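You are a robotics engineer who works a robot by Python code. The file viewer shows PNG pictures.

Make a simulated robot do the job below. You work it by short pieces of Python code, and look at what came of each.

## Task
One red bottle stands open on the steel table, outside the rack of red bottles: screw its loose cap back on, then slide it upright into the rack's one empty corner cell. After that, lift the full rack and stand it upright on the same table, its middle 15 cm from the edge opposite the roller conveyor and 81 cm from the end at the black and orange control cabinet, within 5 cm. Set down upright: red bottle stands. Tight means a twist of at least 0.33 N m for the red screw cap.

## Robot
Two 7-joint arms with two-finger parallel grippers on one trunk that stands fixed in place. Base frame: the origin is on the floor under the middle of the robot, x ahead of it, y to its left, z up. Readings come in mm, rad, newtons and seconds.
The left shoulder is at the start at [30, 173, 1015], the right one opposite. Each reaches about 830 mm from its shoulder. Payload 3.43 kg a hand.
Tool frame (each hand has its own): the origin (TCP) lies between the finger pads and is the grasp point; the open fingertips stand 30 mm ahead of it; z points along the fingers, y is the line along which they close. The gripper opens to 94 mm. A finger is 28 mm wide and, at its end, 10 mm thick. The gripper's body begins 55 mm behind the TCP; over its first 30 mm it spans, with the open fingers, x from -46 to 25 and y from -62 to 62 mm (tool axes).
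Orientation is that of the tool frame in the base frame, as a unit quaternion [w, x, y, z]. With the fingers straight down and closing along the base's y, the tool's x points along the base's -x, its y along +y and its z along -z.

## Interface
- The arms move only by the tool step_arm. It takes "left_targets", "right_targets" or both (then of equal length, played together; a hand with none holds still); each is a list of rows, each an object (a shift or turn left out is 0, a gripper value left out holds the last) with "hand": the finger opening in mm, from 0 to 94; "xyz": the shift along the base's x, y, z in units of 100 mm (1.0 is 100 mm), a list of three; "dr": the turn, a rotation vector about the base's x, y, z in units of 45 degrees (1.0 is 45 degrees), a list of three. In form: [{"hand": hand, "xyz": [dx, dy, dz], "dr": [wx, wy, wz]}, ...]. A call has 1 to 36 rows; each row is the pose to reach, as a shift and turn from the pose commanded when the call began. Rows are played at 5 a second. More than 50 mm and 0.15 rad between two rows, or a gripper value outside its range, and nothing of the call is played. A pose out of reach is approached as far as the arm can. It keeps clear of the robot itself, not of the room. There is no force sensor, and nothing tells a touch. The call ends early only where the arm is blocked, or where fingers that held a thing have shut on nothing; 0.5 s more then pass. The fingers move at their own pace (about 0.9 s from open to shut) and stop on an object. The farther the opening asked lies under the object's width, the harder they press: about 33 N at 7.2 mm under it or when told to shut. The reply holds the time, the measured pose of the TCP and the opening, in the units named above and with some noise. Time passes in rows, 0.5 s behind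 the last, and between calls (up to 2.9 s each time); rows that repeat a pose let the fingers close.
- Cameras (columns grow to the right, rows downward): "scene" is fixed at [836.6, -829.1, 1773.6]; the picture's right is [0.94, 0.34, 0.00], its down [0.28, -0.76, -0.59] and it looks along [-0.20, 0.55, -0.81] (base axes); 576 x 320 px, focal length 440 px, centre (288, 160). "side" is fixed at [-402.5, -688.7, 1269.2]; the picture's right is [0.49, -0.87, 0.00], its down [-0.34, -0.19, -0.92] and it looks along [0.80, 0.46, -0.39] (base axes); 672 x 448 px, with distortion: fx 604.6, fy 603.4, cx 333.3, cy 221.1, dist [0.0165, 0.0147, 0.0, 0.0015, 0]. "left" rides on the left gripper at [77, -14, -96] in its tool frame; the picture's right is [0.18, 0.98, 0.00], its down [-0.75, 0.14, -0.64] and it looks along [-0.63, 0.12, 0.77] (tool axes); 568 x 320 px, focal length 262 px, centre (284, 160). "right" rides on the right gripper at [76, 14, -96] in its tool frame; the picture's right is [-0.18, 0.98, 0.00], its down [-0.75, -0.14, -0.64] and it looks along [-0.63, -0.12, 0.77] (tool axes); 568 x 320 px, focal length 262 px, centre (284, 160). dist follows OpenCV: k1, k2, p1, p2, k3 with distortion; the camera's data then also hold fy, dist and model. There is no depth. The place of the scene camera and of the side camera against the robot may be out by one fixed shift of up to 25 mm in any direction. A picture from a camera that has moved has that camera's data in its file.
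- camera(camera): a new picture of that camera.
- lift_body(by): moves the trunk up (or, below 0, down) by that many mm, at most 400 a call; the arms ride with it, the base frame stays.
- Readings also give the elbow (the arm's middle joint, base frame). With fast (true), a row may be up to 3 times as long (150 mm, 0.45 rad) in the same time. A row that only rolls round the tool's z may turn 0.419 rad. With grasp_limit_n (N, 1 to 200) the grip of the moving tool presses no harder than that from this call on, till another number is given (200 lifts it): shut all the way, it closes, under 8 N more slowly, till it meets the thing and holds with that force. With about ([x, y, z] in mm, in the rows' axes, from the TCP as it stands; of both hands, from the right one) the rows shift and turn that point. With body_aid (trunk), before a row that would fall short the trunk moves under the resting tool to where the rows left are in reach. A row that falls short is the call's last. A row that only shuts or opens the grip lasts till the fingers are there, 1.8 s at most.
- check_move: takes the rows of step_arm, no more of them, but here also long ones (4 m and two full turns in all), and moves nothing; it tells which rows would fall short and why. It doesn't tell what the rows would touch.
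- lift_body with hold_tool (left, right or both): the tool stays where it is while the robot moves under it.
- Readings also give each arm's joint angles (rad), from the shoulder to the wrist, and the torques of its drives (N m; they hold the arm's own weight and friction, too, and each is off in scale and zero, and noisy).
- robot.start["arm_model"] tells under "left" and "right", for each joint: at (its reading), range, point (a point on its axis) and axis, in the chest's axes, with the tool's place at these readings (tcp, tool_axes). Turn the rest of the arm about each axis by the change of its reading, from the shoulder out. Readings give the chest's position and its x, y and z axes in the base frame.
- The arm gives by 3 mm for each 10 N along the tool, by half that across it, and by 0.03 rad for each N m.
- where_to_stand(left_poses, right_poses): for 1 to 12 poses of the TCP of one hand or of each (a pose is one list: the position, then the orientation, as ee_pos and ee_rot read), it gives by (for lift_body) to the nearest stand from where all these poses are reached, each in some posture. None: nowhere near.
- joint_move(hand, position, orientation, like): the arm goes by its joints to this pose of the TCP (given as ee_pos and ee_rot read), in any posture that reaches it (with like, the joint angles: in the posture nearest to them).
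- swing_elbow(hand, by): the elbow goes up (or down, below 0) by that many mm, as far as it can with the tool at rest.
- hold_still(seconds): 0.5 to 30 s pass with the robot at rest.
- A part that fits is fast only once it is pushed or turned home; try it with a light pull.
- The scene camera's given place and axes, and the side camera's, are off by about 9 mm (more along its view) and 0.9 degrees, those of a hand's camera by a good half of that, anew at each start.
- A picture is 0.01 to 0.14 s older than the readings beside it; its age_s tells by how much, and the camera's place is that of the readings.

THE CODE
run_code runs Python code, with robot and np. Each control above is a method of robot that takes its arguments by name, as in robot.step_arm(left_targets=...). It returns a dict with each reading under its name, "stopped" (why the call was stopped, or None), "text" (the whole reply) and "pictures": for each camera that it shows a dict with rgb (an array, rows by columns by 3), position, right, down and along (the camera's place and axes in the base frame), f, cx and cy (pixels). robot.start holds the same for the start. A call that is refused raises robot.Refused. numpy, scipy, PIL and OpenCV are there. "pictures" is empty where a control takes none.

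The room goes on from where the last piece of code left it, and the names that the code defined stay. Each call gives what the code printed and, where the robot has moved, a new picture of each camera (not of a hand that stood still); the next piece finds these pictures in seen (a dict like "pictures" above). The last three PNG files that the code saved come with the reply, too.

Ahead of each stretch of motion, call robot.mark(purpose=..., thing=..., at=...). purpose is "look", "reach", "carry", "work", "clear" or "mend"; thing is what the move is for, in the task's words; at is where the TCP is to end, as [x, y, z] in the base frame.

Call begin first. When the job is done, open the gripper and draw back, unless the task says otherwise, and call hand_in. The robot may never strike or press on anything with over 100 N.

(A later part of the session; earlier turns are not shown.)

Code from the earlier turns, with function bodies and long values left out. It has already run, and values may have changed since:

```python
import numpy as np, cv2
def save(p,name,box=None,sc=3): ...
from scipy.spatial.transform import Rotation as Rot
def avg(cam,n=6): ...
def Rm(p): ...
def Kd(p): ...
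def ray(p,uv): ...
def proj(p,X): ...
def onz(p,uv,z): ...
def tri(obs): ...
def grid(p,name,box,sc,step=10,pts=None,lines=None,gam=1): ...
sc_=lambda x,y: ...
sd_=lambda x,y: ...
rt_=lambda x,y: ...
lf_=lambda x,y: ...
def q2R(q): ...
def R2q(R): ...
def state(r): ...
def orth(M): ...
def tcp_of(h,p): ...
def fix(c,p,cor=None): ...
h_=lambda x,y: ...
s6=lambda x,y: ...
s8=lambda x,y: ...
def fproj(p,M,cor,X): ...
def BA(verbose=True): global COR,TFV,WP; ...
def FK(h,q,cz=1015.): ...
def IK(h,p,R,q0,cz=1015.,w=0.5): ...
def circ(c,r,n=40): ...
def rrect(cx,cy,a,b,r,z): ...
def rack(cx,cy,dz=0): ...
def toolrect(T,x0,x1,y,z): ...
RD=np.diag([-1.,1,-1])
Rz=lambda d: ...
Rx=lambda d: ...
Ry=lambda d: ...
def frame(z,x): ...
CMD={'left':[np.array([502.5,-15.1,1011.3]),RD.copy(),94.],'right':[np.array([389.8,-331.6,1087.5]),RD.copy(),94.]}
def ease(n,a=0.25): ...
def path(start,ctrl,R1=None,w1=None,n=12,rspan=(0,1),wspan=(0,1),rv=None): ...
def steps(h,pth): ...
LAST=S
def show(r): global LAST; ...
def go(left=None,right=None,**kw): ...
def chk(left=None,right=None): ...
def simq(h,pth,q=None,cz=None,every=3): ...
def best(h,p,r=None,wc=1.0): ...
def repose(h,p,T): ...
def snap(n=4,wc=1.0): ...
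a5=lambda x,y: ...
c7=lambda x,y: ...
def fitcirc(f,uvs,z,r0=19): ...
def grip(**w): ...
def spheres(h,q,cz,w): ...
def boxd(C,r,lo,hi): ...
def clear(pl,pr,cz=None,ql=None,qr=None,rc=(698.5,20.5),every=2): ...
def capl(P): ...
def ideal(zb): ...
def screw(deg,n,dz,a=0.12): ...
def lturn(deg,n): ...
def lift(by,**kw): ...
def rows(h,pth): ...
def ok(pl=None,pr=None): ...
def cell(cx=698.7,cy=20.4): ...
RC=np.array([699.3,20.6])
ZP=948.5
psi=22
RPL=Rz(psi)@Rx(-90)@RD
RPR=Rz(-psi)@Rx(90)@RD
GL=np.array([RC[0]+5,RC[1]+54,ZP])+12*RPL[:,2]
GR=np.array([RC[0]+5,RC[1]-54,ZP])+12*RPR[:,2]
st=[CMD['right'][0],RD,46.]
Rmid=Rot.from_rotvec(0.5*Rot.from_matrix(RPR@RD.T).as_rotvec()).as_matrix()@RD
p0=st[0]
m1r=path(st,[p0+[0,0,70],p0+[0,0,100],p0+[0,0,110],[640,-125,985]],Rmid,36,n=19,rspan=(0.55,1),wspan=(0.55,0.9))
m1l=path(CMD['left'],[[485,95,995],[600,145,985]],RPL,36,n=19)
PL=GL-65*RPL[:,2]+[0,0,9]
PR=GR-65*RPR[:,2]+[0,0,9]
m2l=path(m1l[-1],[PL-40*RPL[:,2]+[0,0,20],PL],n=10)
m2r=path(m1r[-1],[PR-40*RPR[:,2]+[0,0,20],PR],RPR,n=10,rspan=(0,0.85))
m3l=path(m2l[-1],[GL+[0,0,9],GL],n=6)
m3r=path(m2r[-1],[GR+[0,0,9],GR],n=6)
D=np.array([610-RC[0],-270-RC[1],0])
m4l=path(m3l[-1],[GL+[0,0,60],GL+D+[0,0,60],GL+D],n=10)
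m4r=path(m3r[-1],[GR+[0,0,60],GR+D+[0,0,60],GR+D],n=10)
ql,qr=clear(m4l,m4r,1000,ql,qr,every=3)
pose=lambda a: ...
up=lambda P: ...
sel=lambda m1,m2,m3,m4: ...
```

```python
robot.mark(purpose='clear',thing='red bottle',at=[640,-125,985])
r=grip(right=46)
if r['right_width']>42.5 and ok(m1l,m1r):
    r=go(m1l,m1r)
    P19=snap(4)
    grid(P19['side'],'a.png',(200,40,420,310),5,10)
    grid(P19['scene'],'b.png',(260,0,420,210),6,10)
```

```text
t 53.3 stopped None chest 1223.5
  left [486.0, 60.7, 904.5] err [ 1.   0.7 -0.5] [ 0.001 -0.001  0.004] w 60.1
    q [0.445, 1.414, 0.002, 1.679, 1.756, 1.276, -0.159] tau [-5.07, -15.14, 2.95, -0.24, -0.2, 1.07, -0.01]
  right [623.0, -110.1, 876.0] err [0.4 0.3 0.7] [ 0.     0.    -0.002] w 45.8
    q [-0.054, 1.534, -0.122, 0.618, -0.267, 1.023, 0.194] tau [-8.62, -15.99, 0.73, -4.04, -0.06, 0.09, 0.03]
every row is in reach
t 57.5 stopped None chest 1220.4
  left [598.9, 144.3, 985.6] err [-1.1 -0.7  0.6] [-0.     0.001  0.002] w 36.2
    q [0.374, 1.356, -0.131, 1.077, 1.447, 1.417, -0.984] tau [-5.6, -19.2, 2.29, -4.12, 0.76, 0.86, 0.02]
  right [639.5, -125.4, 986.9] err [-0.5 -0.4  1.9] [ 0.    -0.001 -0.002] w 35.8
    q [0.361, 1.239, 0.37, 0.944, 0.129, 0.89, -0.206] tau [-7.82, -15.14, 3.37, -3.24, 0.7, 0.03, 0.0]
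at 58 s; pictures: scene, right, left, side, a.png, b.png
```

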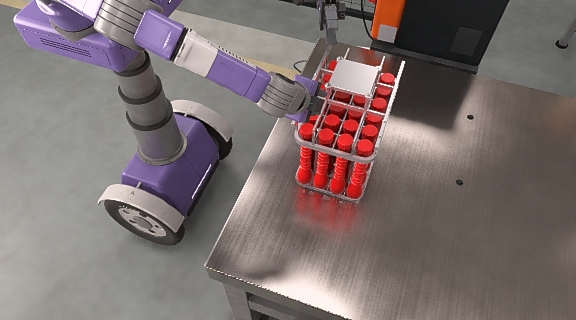

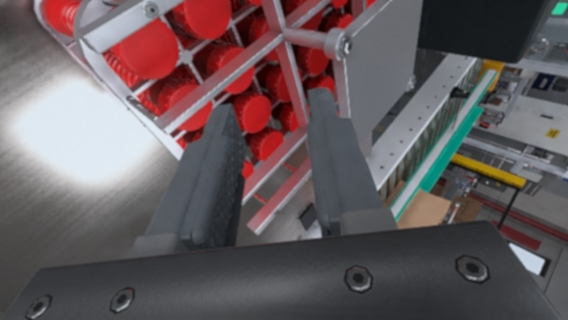

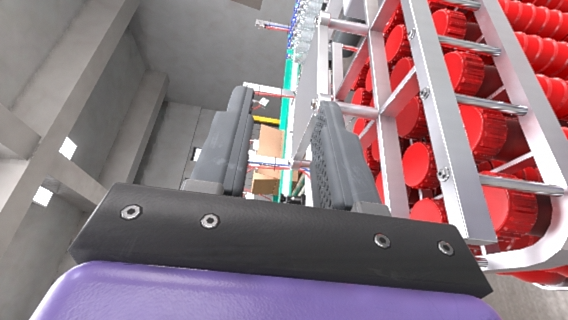

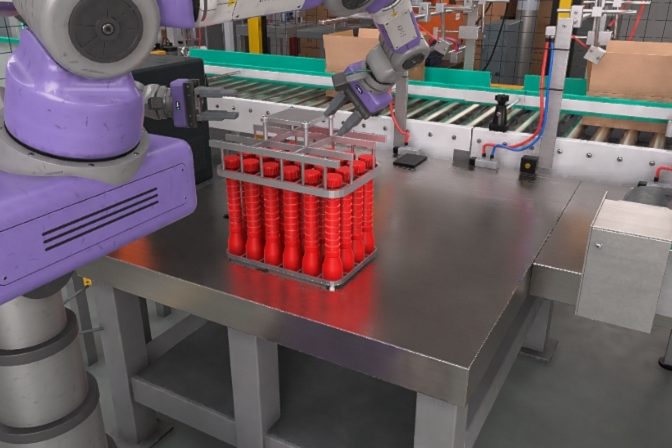

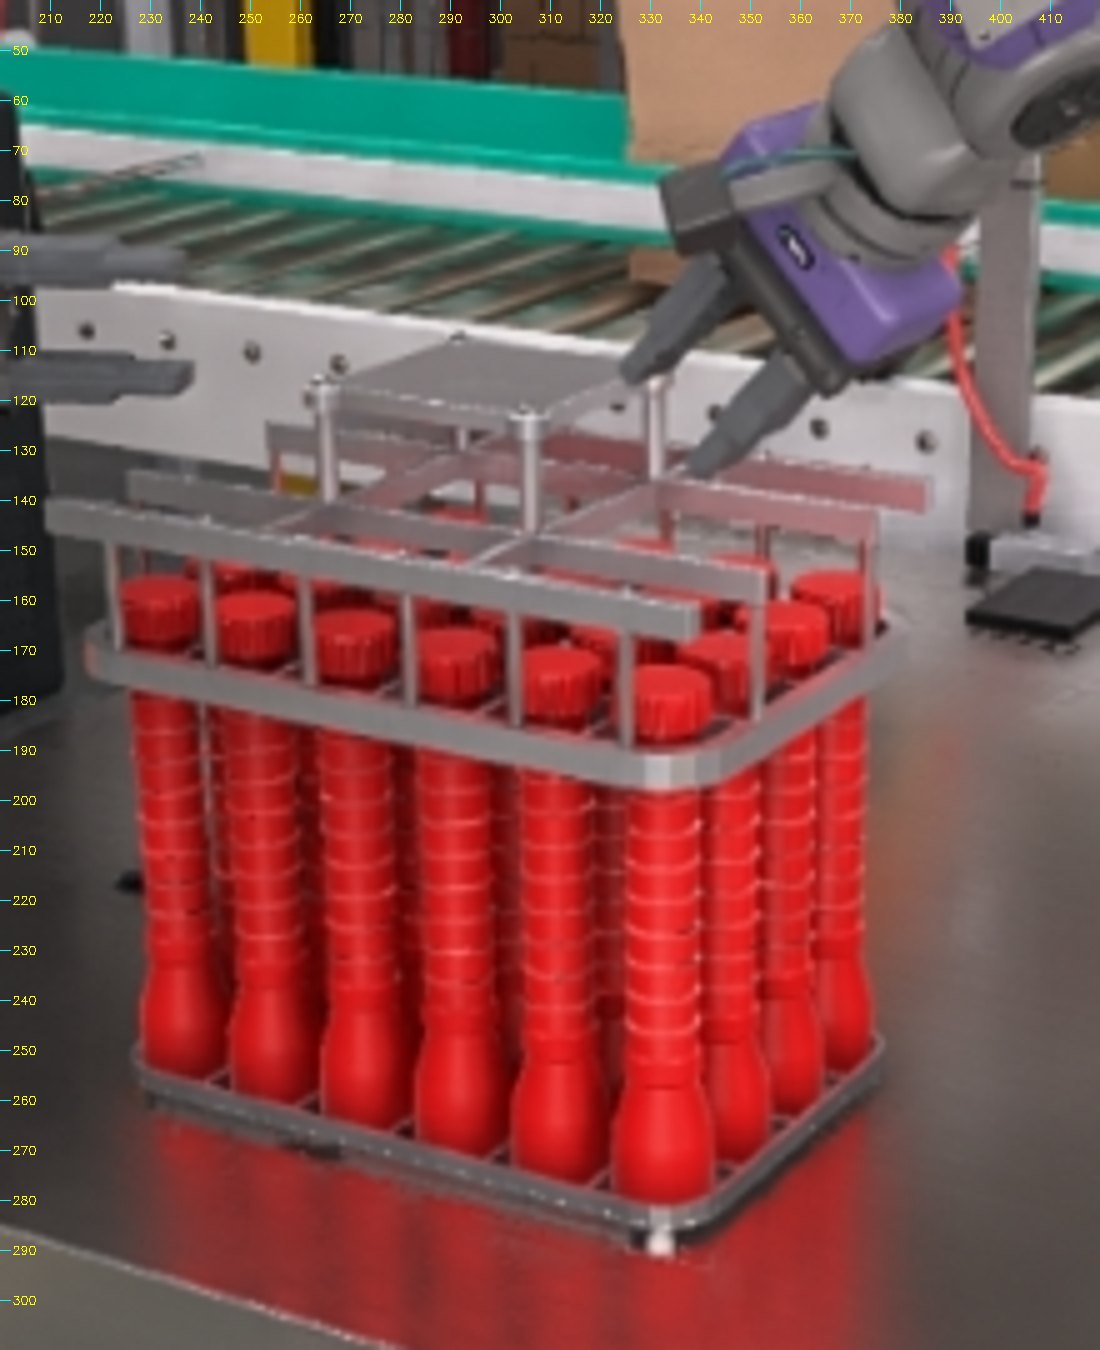

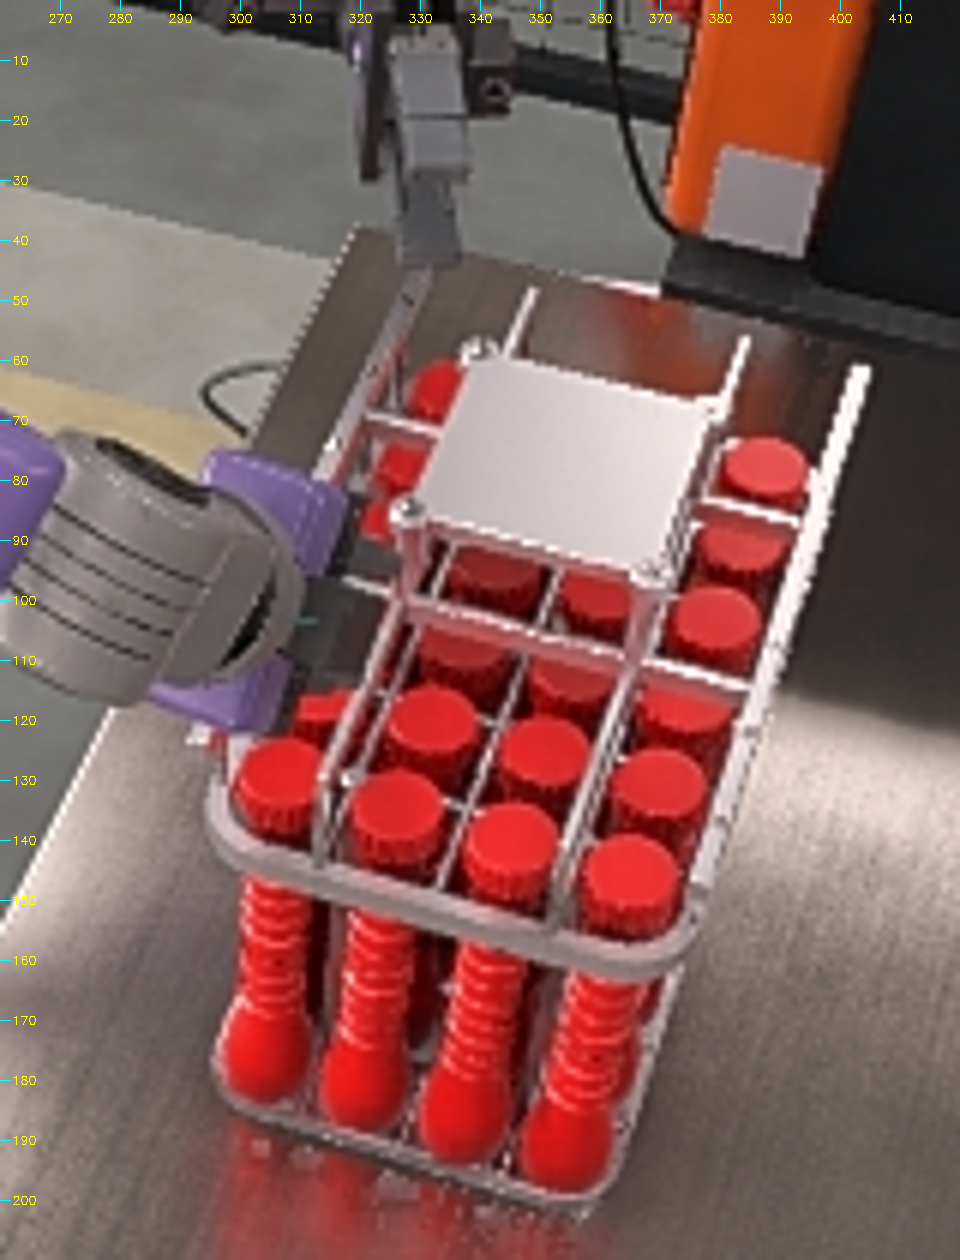

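```python
robot.mark(purpose='reach',thing='full rack of red bottles',at=[float(v) for v in GR])
r=lift(-232,hold_tool='both'); print(r['text'][:300])
for h in('left','right'): print(h,FK(h,r[h+'_joint angles'],r['chest position'][2]-0.5)[0]-CMD[h][0])
ok(m2l,m2r); print(steps('left',m2l),steps('right',m2r))
```

```text
t 61.4 stopped None chest 992.7
  left [600.4, 145.0, 985.3] err [0.4 0.  0.3] [-0.     0.001  0.002] w 36.2
    q [0.216, 0.808, -0.138, 1.41, 1.445, 1.363, -0.745] tau [-5.17, -16.9, 2.73, -5.55, 0.84, 0.8, -0.01]
  right [640.6, -124.5, 986.3] err [0.6 0.5 1.3] [-0.    -0.004 -0.003] w 35.8
    q [0.232, 0.911, 0.403, 0.859, 0.103, 1.211, 0.087] tau [-7.48, -14.66, 3.07, -3.7, 0.87, -0.18, -0.05]
[-108.0, 302.0]
time: 61.4
left_ee_pos: [600.4, 145.0, 985.3]
left_ee_rot: [-0.135, 0.136, -0.694, 0.694]
left_width: 36.2
left_joint angles: [0.216, 0.808, -0.138, 1.41, 1.445, 1.363, -0.745]
left_joint torques: [-5.17, -16.9, 2.73, -5.55, 0.84, 0.8, -0.01]
left_elbow: [279.0, 299.2, 1157.9]
right_ee_pos: [640.6, 
left [-0.05  -0.692 -0.039]
right [-0.84  -0.193 -0.07 ]
every row is in reach
(np.float64(13.3), 0.0) (np.float64(9.3), 0.126)
at 61 s; pictures: scene, side
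```

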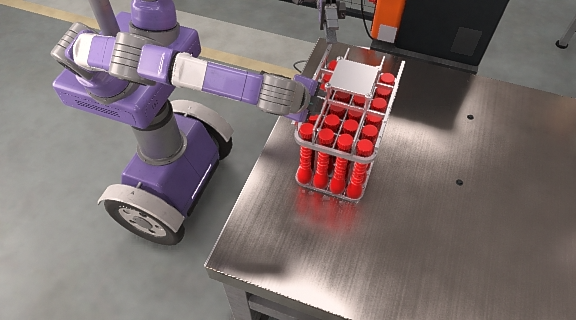

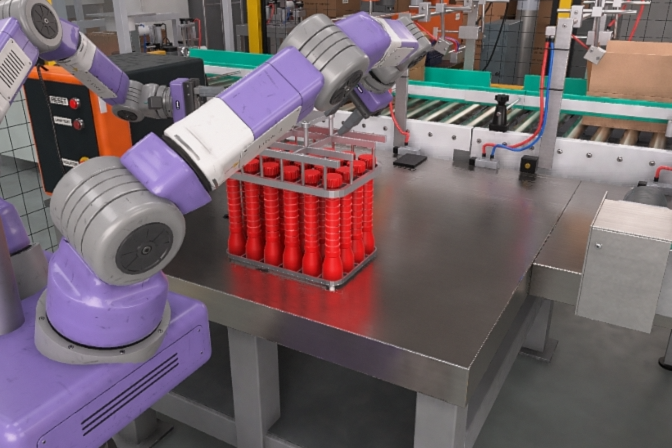

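```python
def boxpts(x0,x1,y0,y1,z0,z1,s=4):
    g=np.meshgrid(*[np.linspace(a,b,max(2,int((b-a)/s)+1)) for a,b in((x0,x1),(y0,y1),(z0,z1))]); return np.stack([a.ravel() for a in g],1)
def gpts(w):
    L=[boxpts(-24,24,-47.5,47.5,-72,-55),boxpts(-23,23,-47,47,-101,-72),boxpts(-46,-23,-20,20,-100,-58)]
    for s in(-1,1):
        L+=[boxpts(-14,14,w/2,w/2+10,0,30,2)*[1,s,1],boxpts(-14,14,w/2,w/2+17,-55,4,2)*[1,s,1]]
    for z in range(-240,-100,10): L.append(circ([0,0,z],38))
    return np.vstack(L)
def rackgap(a,rc=RC):
    X=gpts(a[2])@a[1].T+a[0]-[rc[0],rc[1],0]; out={}
    B={'bar0':([-112,-162,890],[-103,162,907]),'bar1':([-53.5,-162,890],[-50,162,904.3]),'bar2':([50,-162,890],[53.5,162,904.3]),'x1':([-107,-54,890],[107,-50,904.3]),'x2':([-107,50,890],[107,54,904.3]),'plate':([-54,-54,943.5],[54,54,953.5])}
    for k,(lo,hi) in B.items(): out[k]=round(float(boxd(X,0,lo,hi)),1)
    out['post']=round(float(min(boxd(X,0,[sx*52-7,sy*52-7,900],[sx*52+7,sy*52+7,957]) for sx in(-1,1) for sy in(-1,1))),1)
    return out
mn=lambda P,rc=RC:{k:min(g[k] for g in G) for G in [[rackgap(a,rc) for a in P]] for k in G[0]}
gl,gr=mn(m2l),mn(m2r); print(gl,gr); print(mn(m3l),mn(m3r))
if min(gl.values())>4 and min(gr.values())>4:
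    r=go(m2l,m2r)
    P20=snap(4)
    def plate(rc=RC,dz=0):
        L=[rrect(rc[0],rc[1],54,54,1,953.5),rrect(rc[0],rc[1],54,54,1,943.5)]
        for y in(-52,52): L.append(np.array([[rc[0]-52,rc[1]+y,904],[rc[0]+107,rc[1]+y,904]]))
        L.append(np.array([[rc[0]+52,rc[1]-100,904],[rc[0]+52,rc[1]+100,904]])); L.append(np.array([[rc[0]-52,rc[1]-100,904],[rc[0]-52,rc[1]+100,904]]))
        return [l+[0,0,dz] for l in L]
    f=fix('left',P20['left']); grid(f,'a.png',(180,0,460,220),5,20,lines=[proj(f,l) for l in plate()])
    f=fix('right',P20['right']); grid(f,'b.png',(100,0,400,240),5,20,lines=[proj(f,l) for l in plate()])
```

```text
{'bar0': 25.4, 'bar1': 5.7, 'bar2': 47.8, 'x1': 122.7, 'x2': 29.9, 'plate': 16.6, 'post': 30.5} {'bar0': 36.9, 'bar1': 5.7, 'bar2': 47.8, 'x1': 29.9, 'x2': 122.7, 'plate': 16.6, 'post': 30.5}
{'bar0': 34.8, 'bar1': 0.3, 'bar2': 23.0, 'x1': 62.0, 'x2': 9.2, 'plate': 4.2, 'post': 19.7} {'bar0': 34.8, 'bar1': 0.3, 'bar2': 23.0, 'x1': 9.2, 'x2': 62.0, 'plate': 4.2, 'post': 19.7}
t 63.8 stopped None chest 992.7
  left [683.2, 123.0, 957.1] err [-1.2 -0.7 -0.4] [-0.     0.001  0.002] w 36.2
    q [0.201, 1.145, -0.112, 0.845, 1.428, 1.34, -0.501] tau [-6.62, -20.33, 1.9, -5.66, 1.07, 0.44, -0.02]
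  right [682.7, -83.3, 956.7] err [-1.7 -0.8 -0.8] [-0.007  0.001  0.003] w 35.8
    q [0.501, 1.257, 0.824, 0.925, 0.569, 0.939, -0.319] tau [-8.04, -15.62, 4.55, -1.75, 1.0, 0.24, -0.01]
at 64 s; pictures: scene, right, left, side, a.png, b.png
```

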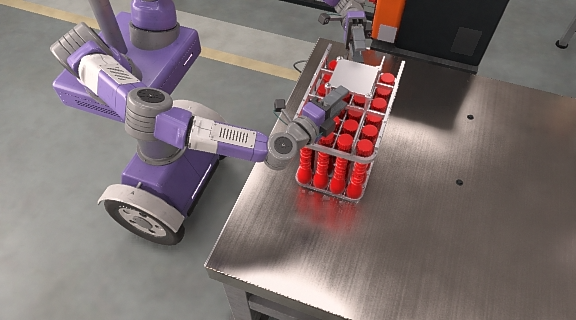

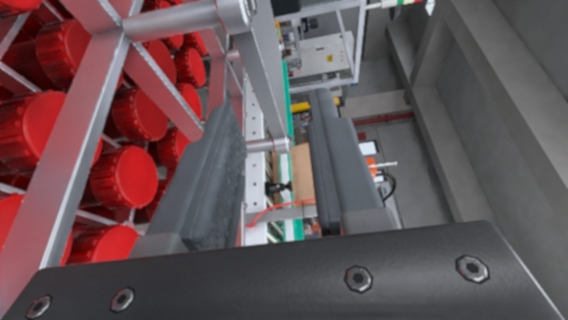

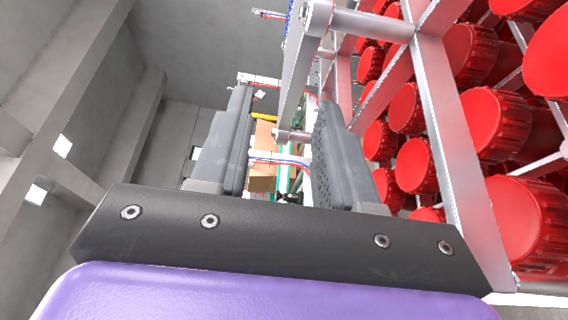

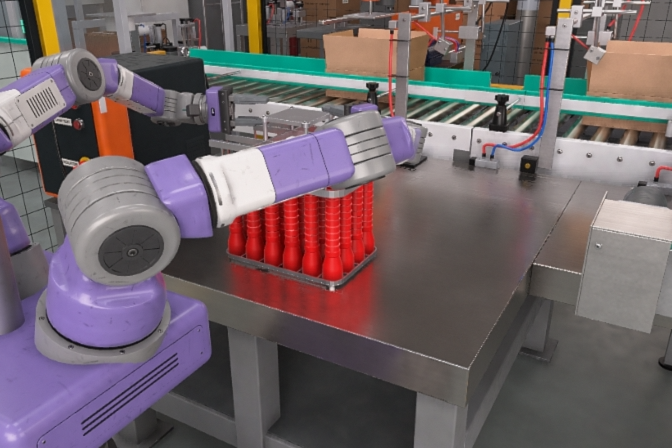

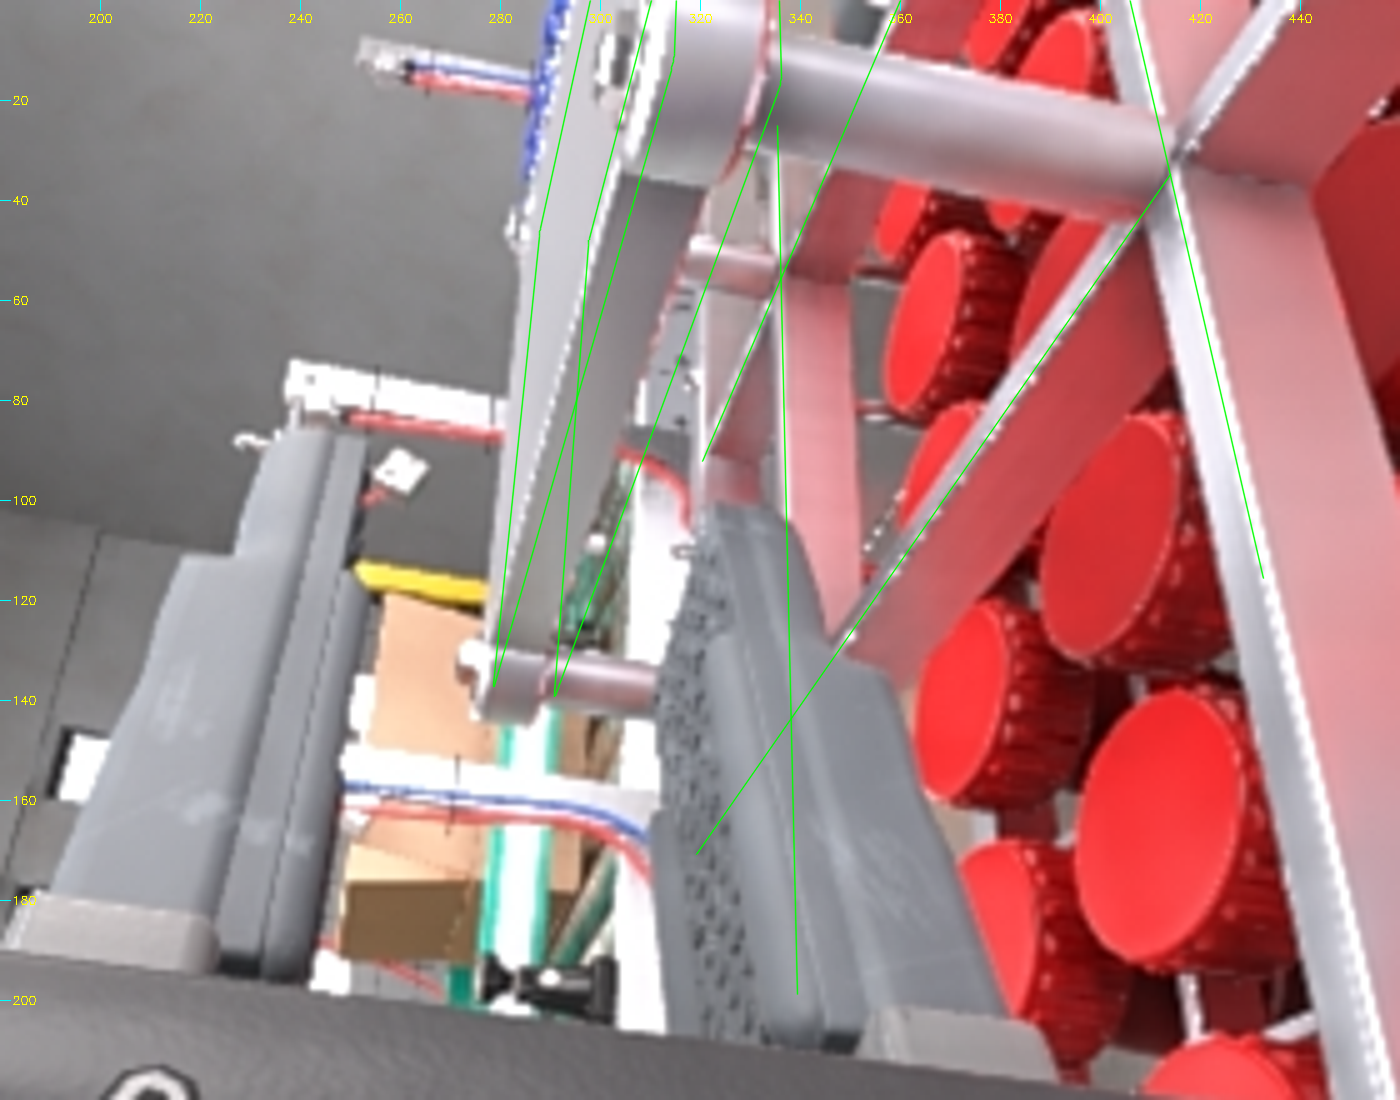

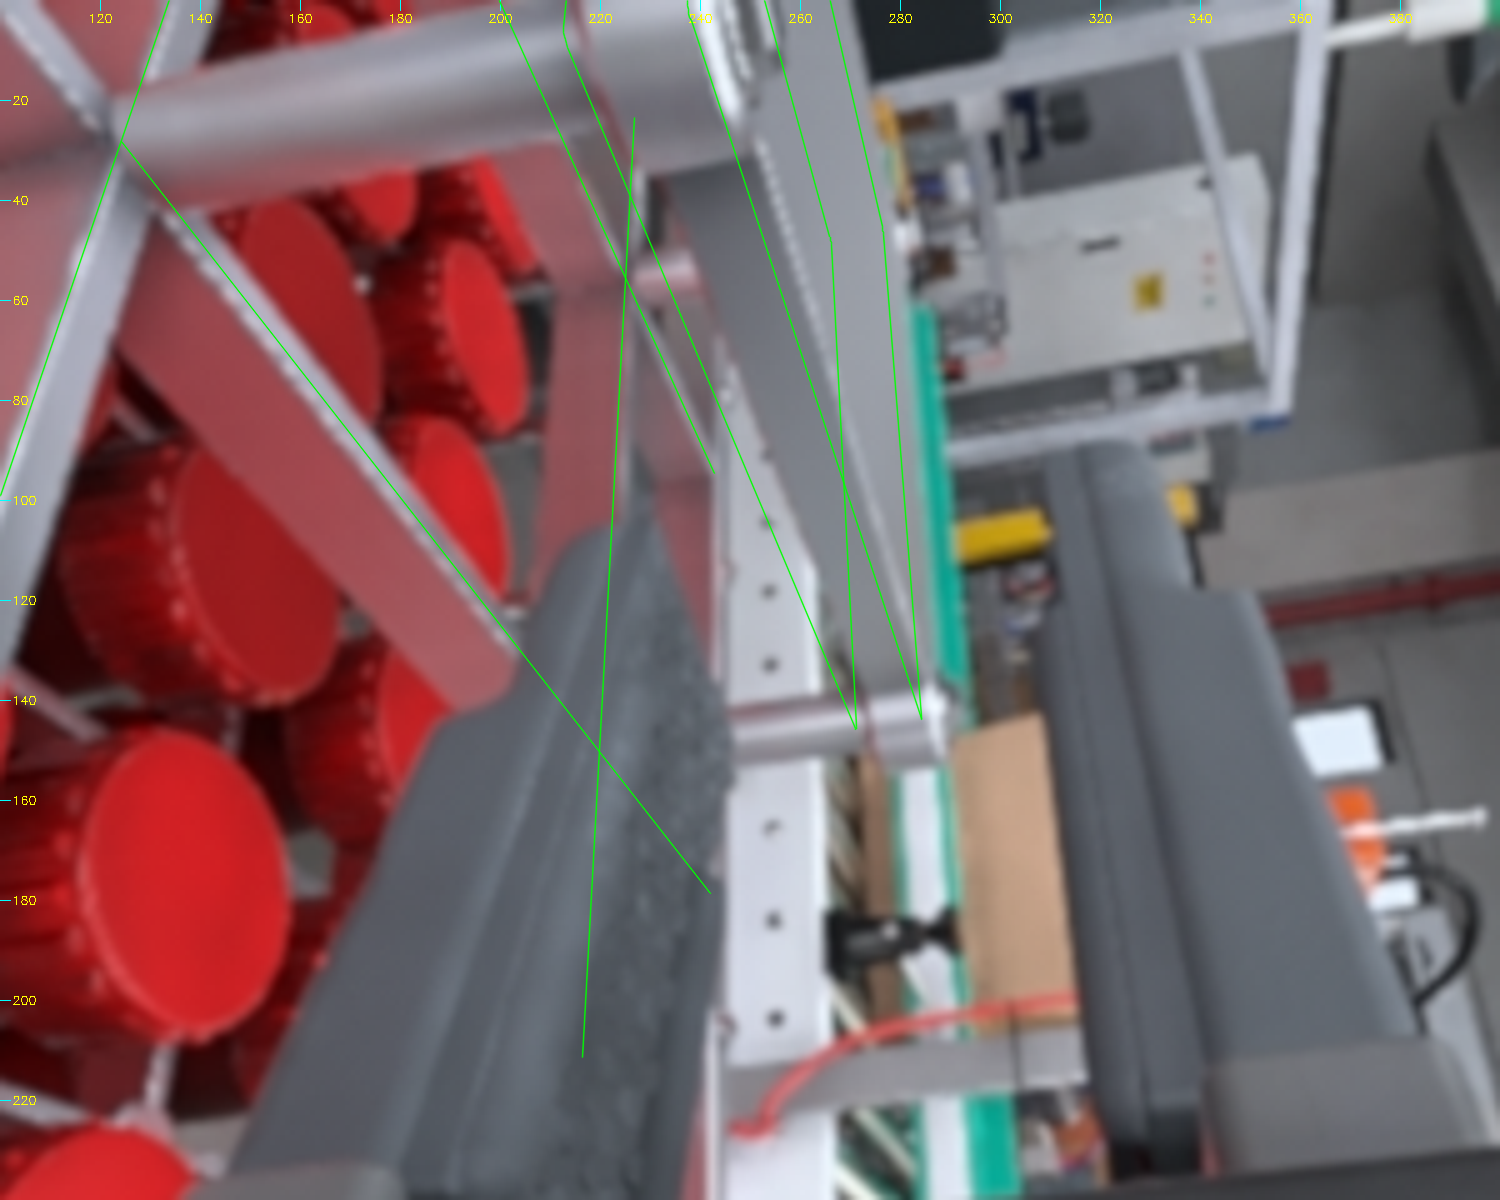

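```python
GL2=GL+[2,-0.5,2.3]; GR2=GR+[2.3,1.3,2.6]
m3l=path(CMD['left'],[GL2+[0,0,7],GL2],n=7); m3r=path(CMD['right'],[GR2+[0,0,7],GR2],n=7)
print(mn(m3l),mn(m3r))
if ok(m3l,m3r):
    r=go(m3l,m3r)
    P21=snap(3)
    f=fix('left',P21['left']); grid(f,'a.png',(180,0,460,220),4,20,lines=[proj(f,l) for l in plate(dz=1.7)[:2]])
    f=fix('right',P21['right']); grid(f,'b.png',(100,0,400,260),4,20,lines=[proj(f,l) for l in plate(dz=1.7)[:2]])
    grid(P21['scene'],'c.png',(270,0,420,170),7,10)
    for h in('left','right'): print(P21['T'+h][0])
```

```text
{'bar0': 37.0, 'bar1': 2.3, 'bar2': 23.4, 'x1': 62.1, 'x2': 11.5, 'plate': 4.3, 'post': 18.0} {'bar0': 37.0, 'bar1': 2.6, 'bar2': 23.4, 'x1': 11.8, 'x2': 61.5, 'plate': 4.1, 'post': 18.1}
every row is in reach
t 65.6 stopped None chest 992.7
  left [709.4, 62.7, 951.6] err [-1.4 -0.3  0.8] [0.005 0.002 0.002] w 36.2
    q [0.117, 1.271, -0.091, 0.663, 1.422, 1.246, -0.419] tau [-7.44, -19.47, 1.82, -5.49, 0.79, 0.2, 0.02]
  right [711.1, -21.2, 952.2] err [ 0.  -0.2  1.1] [-0.011  0.002  0.002] w 35.8
    q [0.318, 1.372, 0.792, 0.7, 0.552, 0.934, -0.264] tau [-8.38, -15.59, 3.65, -1.98, 0.87, 0.23, 0.02]
[710.009  62.464 951.539]
[710.561 -21.478 951.968]
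at 66 s; pictures: scene, right, left, side, a.png, b.png, c.png
```

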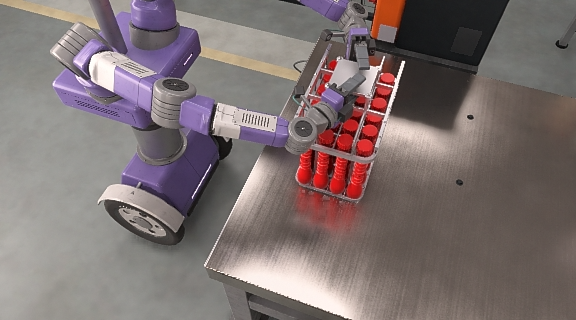

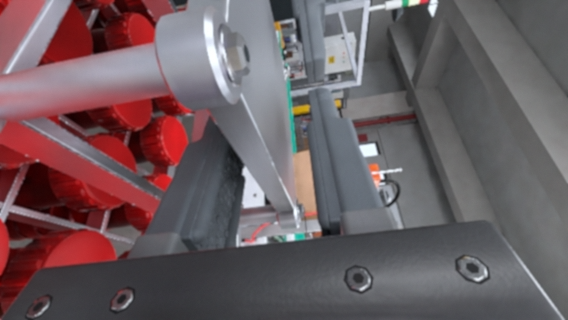

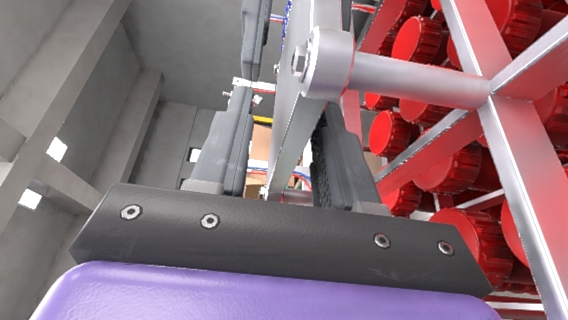

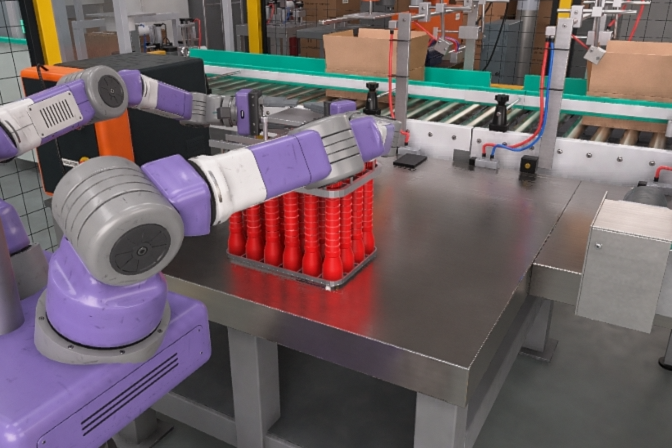

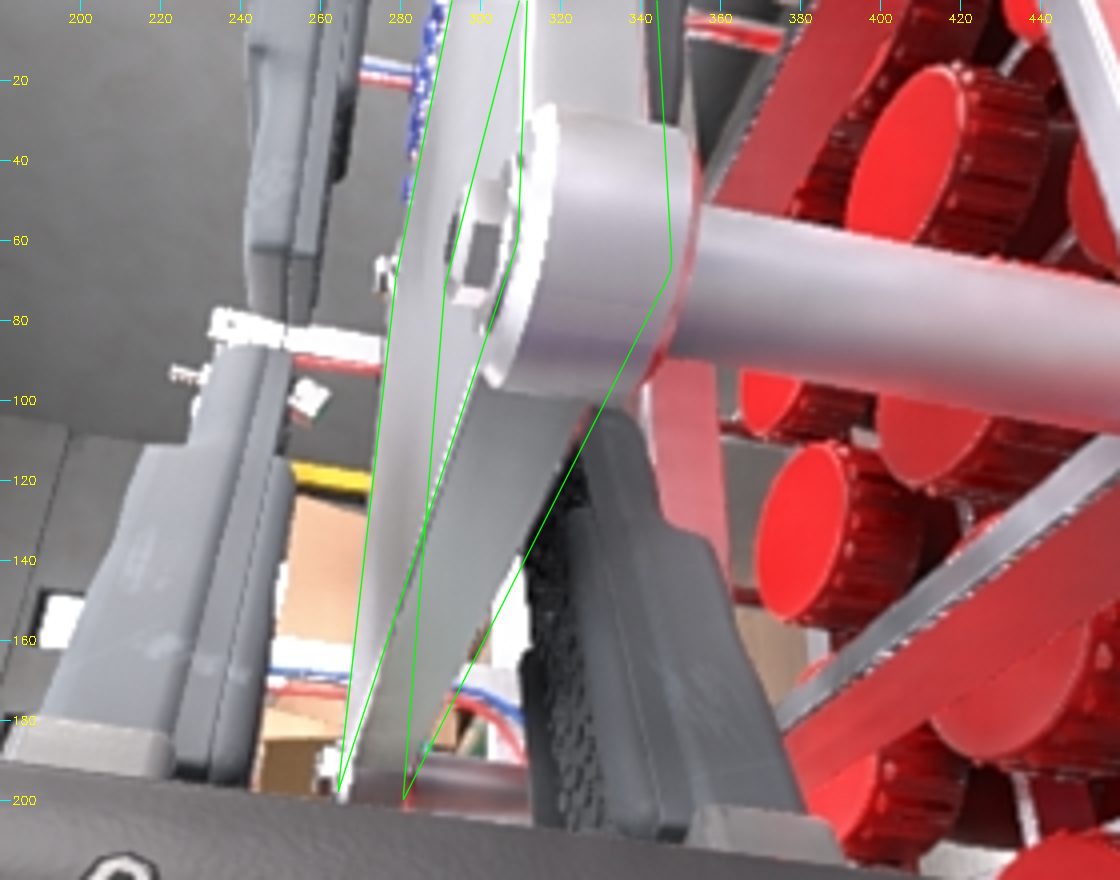

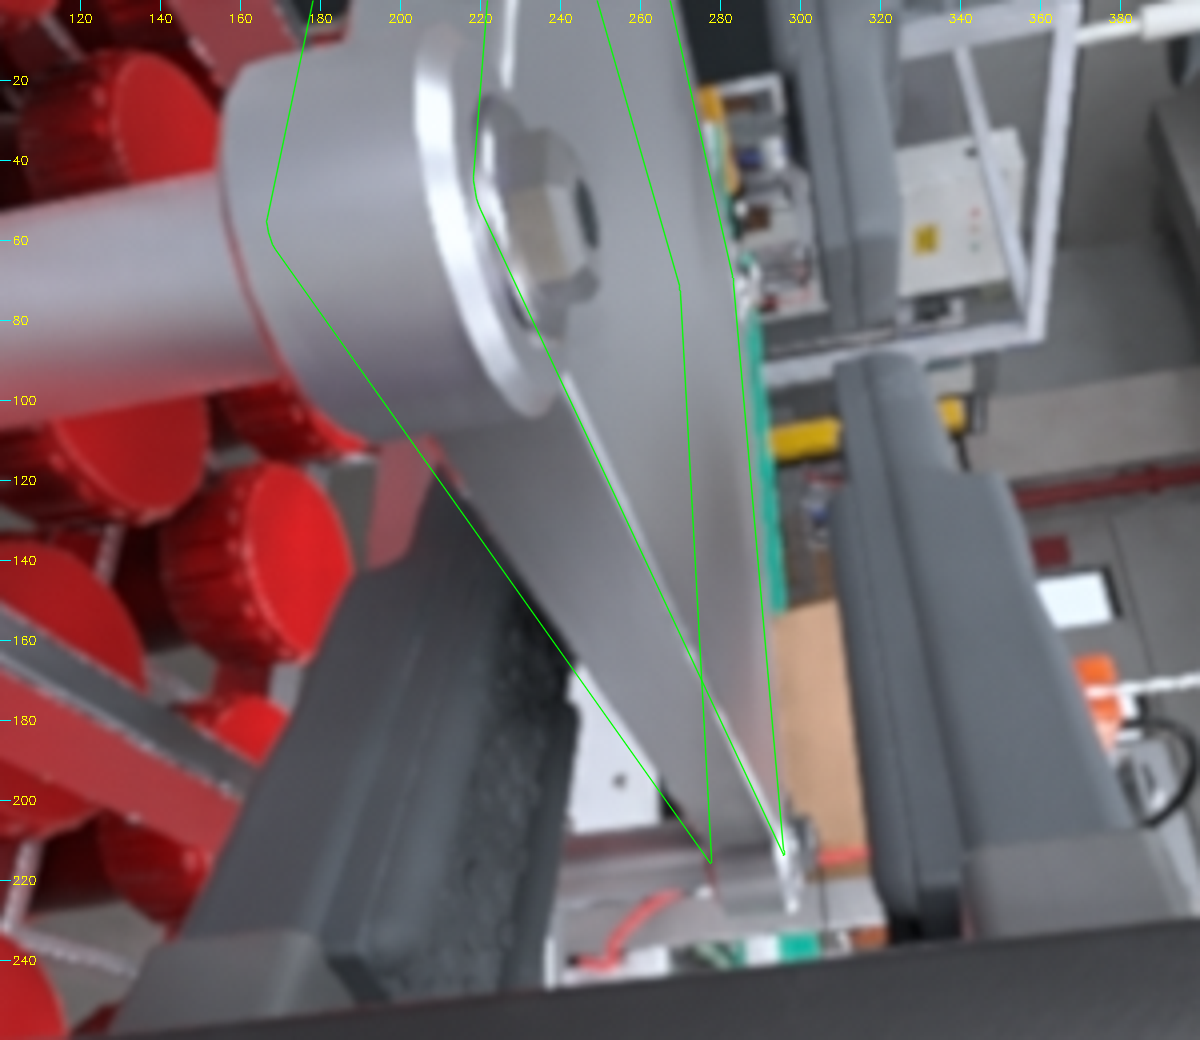

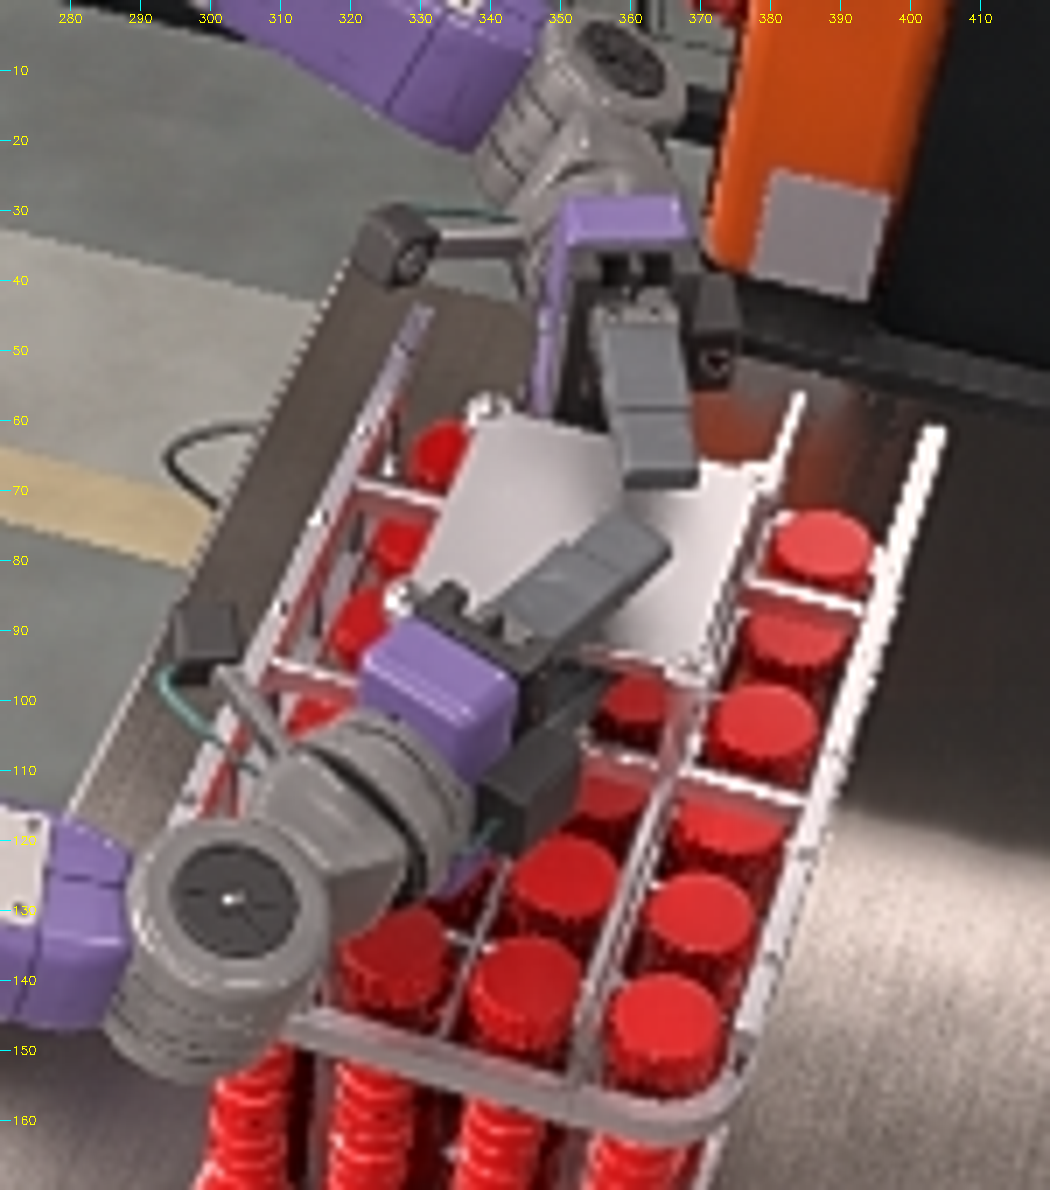

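```python
r=grip(left=0,right=0)
if 6<r['left_width']<13 and 6<r['right_width']<13:
    robot.mark(purpose='carry',thing='full rack of red bottles',at=[float(v) for v in CMD['right'][0]+D])
    G0={h:CMD[h][0].copy() for h in CMD}
    pl=path(CMD['left'],[G0['left']+[0,0,35]],n=6); pr=path(CMD['right'],[G0['right']+[0,0,35]],n=6)
    if ok(pl,pr): r=go(pl,pr)
P22=snap(3,wc=0)
f=fix('side',P22['side']); grid(f,'a.png',(200,70,420,310),5,10,lines=[proj(f,l) for l in rack(*RC,30)[2:3]])
f=fix('scene',P22['scene']); grid(f,'b.png',(270,0,420,210),6,10,lines=[proj(f,l) for l in rack(*RC,30)[:3]])
```

```text
t 66.5 stopped None chest 992.7
  left [710.8, 62.1, 950.9] err [ 0.  -0.9  0.1] [0.02  0.01  0.006] w 14.7
    q [0.112, 1.269, -0.098, 0.665, 1.415, 1.239, -0.412] tau [-6.0, -20.49, 2.54, -5.97, 1.63, 0.68, -0.15]
  right [710.0, -20.3, 951.0] err [-1.1  0.7 -0.1] [-0.02   0.008  0.007] w 14.8
    q [0.316, 1.367, 0.785, 0.702, 0.548, 0.932, -0.257] tau [-7.34, -15.13, 3.94, -2.16, 1.34, 0.4, -0.08]
at 67 s; pictures: scene, right, left, side, a.png, b.png
```

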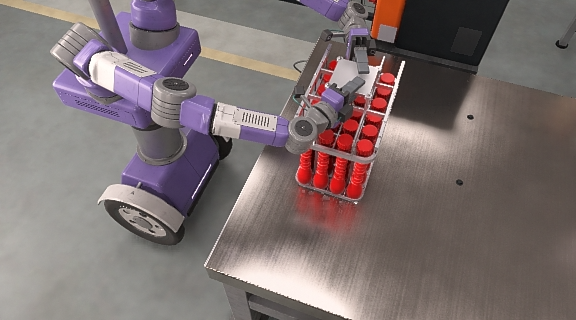

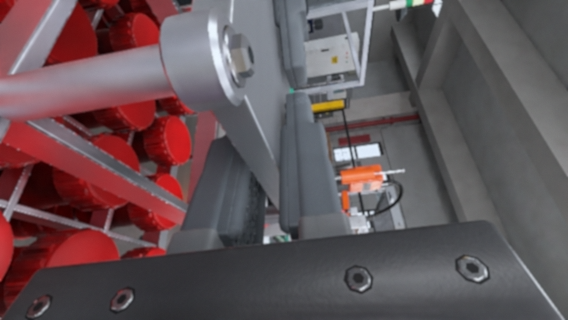

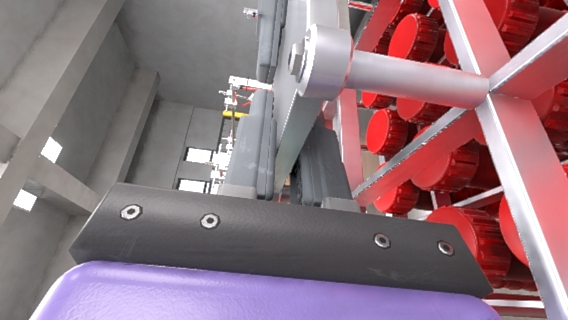

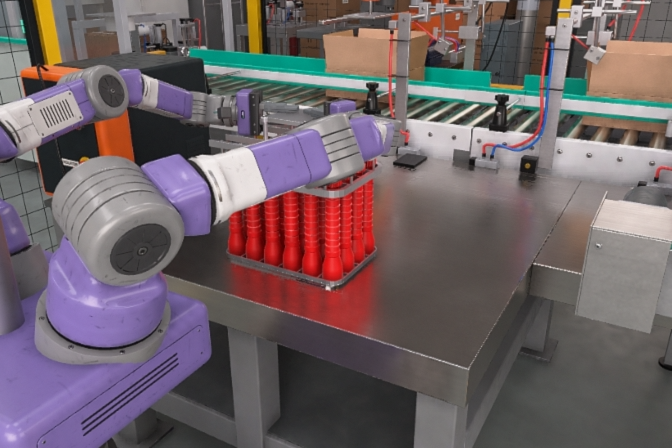

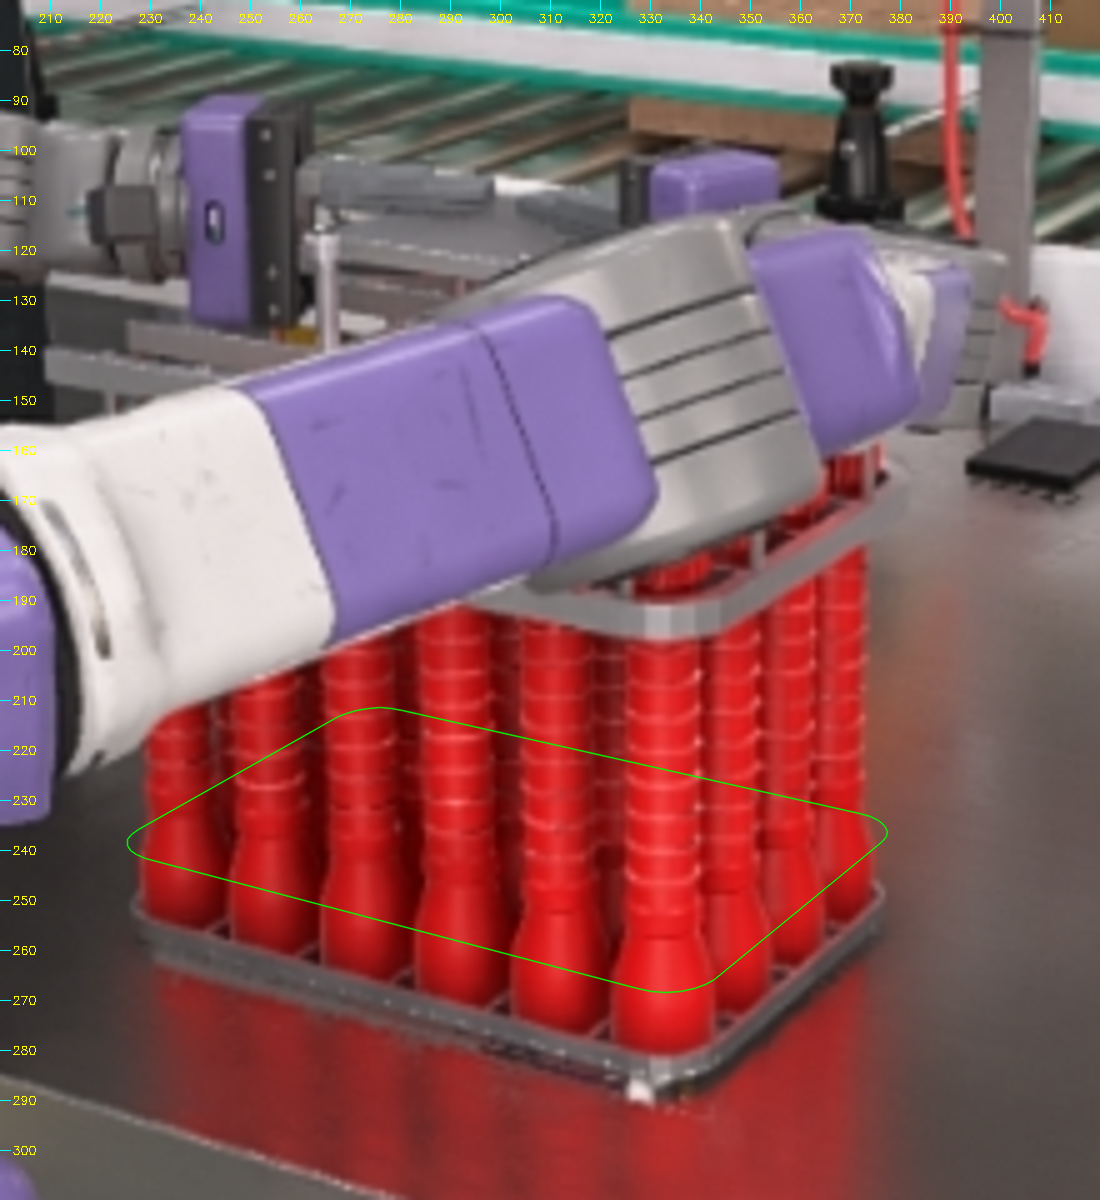

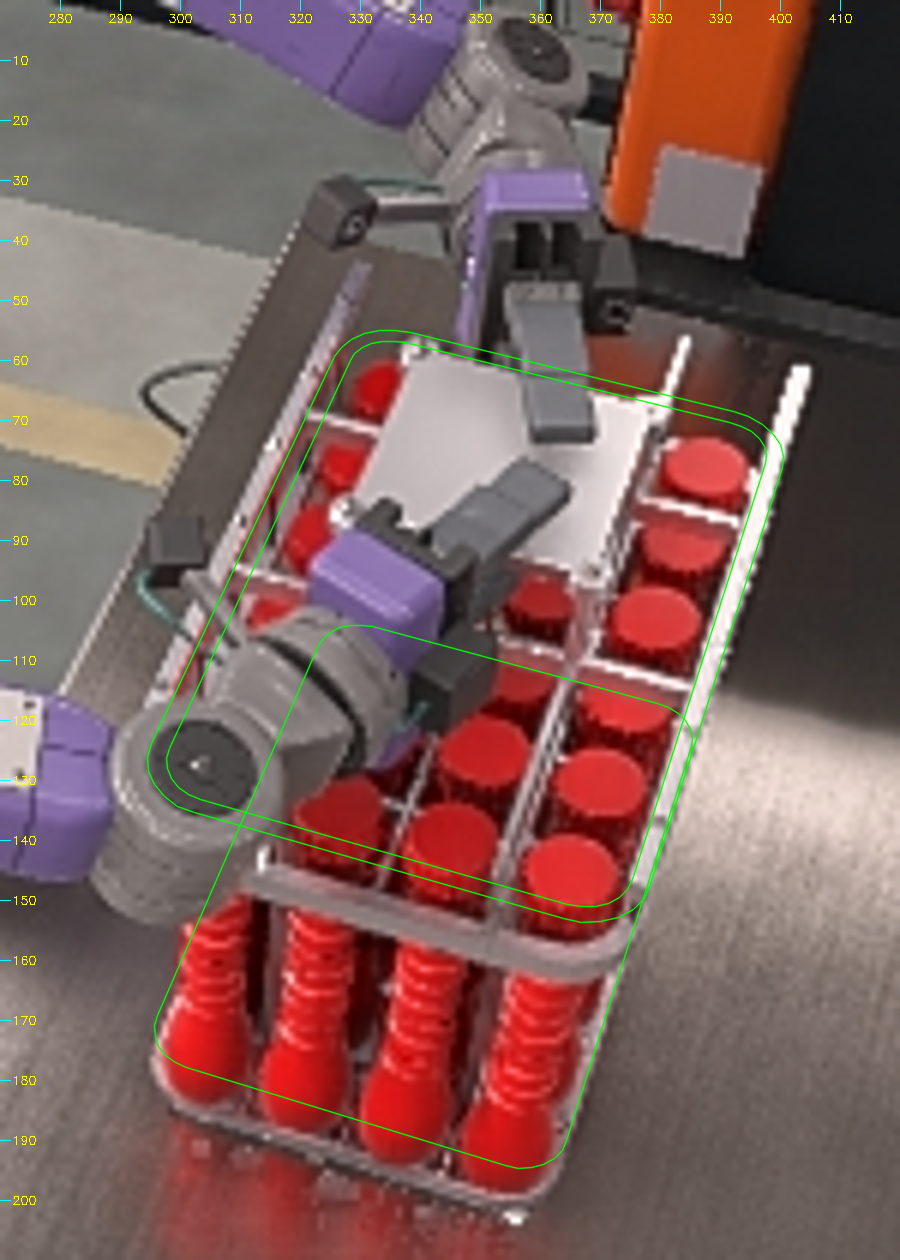

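```python
robot.mark(purpose='carry',thing='full rack of red bottles',at=[float(v) for v in CMD['right'][0]+D])
G0={h:CMD[h][0].copy() for h in CMD}
pl=path(CMD['left'],[G0['left']+[0,0,35]],n=6); pr=path(CMD['right'],[G0['right']+[0,0,35]],n=6)
if ok(pl,pr): r=go(pl,pr)
P22=snap(3,wc=0)
dz=np.mean([LAST[h+'_ee_pos'][2] for h in CMD])-951; print(dz)
f=fix('side',P22['side']); grid(f,'a.png',(200,70,420,310),5,10,lines=[proj(f,l) for l in rack(*RC,dz-2)[2:3]])
f=fix('scene',P22['scene']); grid(f,'b.png',(270,0,420,210),6,10,lines=[proj(f,l) for l in rack(*RC,dz)[:3]])
```

```text
every row is in reach
t 68.2 stopped None chest 993.4
  left [713.2, 62.0, 982.5] err [ 2.4 -1.  -3.3] [0.015 0.003 0.003] w 14.7
    q [0.096, 1.211, -0.091, 0.677, 1.403, 1.236, -0.374] tau [-8.71, -30.4, 5.59, -11.62, 4.24, 1.88, 0.25]
  right [711.8, -20.6, 982.6] err [ 0.7  0.4 -3.5] [-0.022 -0.     0.004] w 14.8
    q [0.305, 1.304, 0.787, 0.728, 0.55, 0.92, -0.218] tau [-12.15, -24.57, 8.87, -5.09, 4.8, 0.44, 0.53]
31.549999999999955
at 68 s; pictures: scene, right, left, side, a.png, b.png
```

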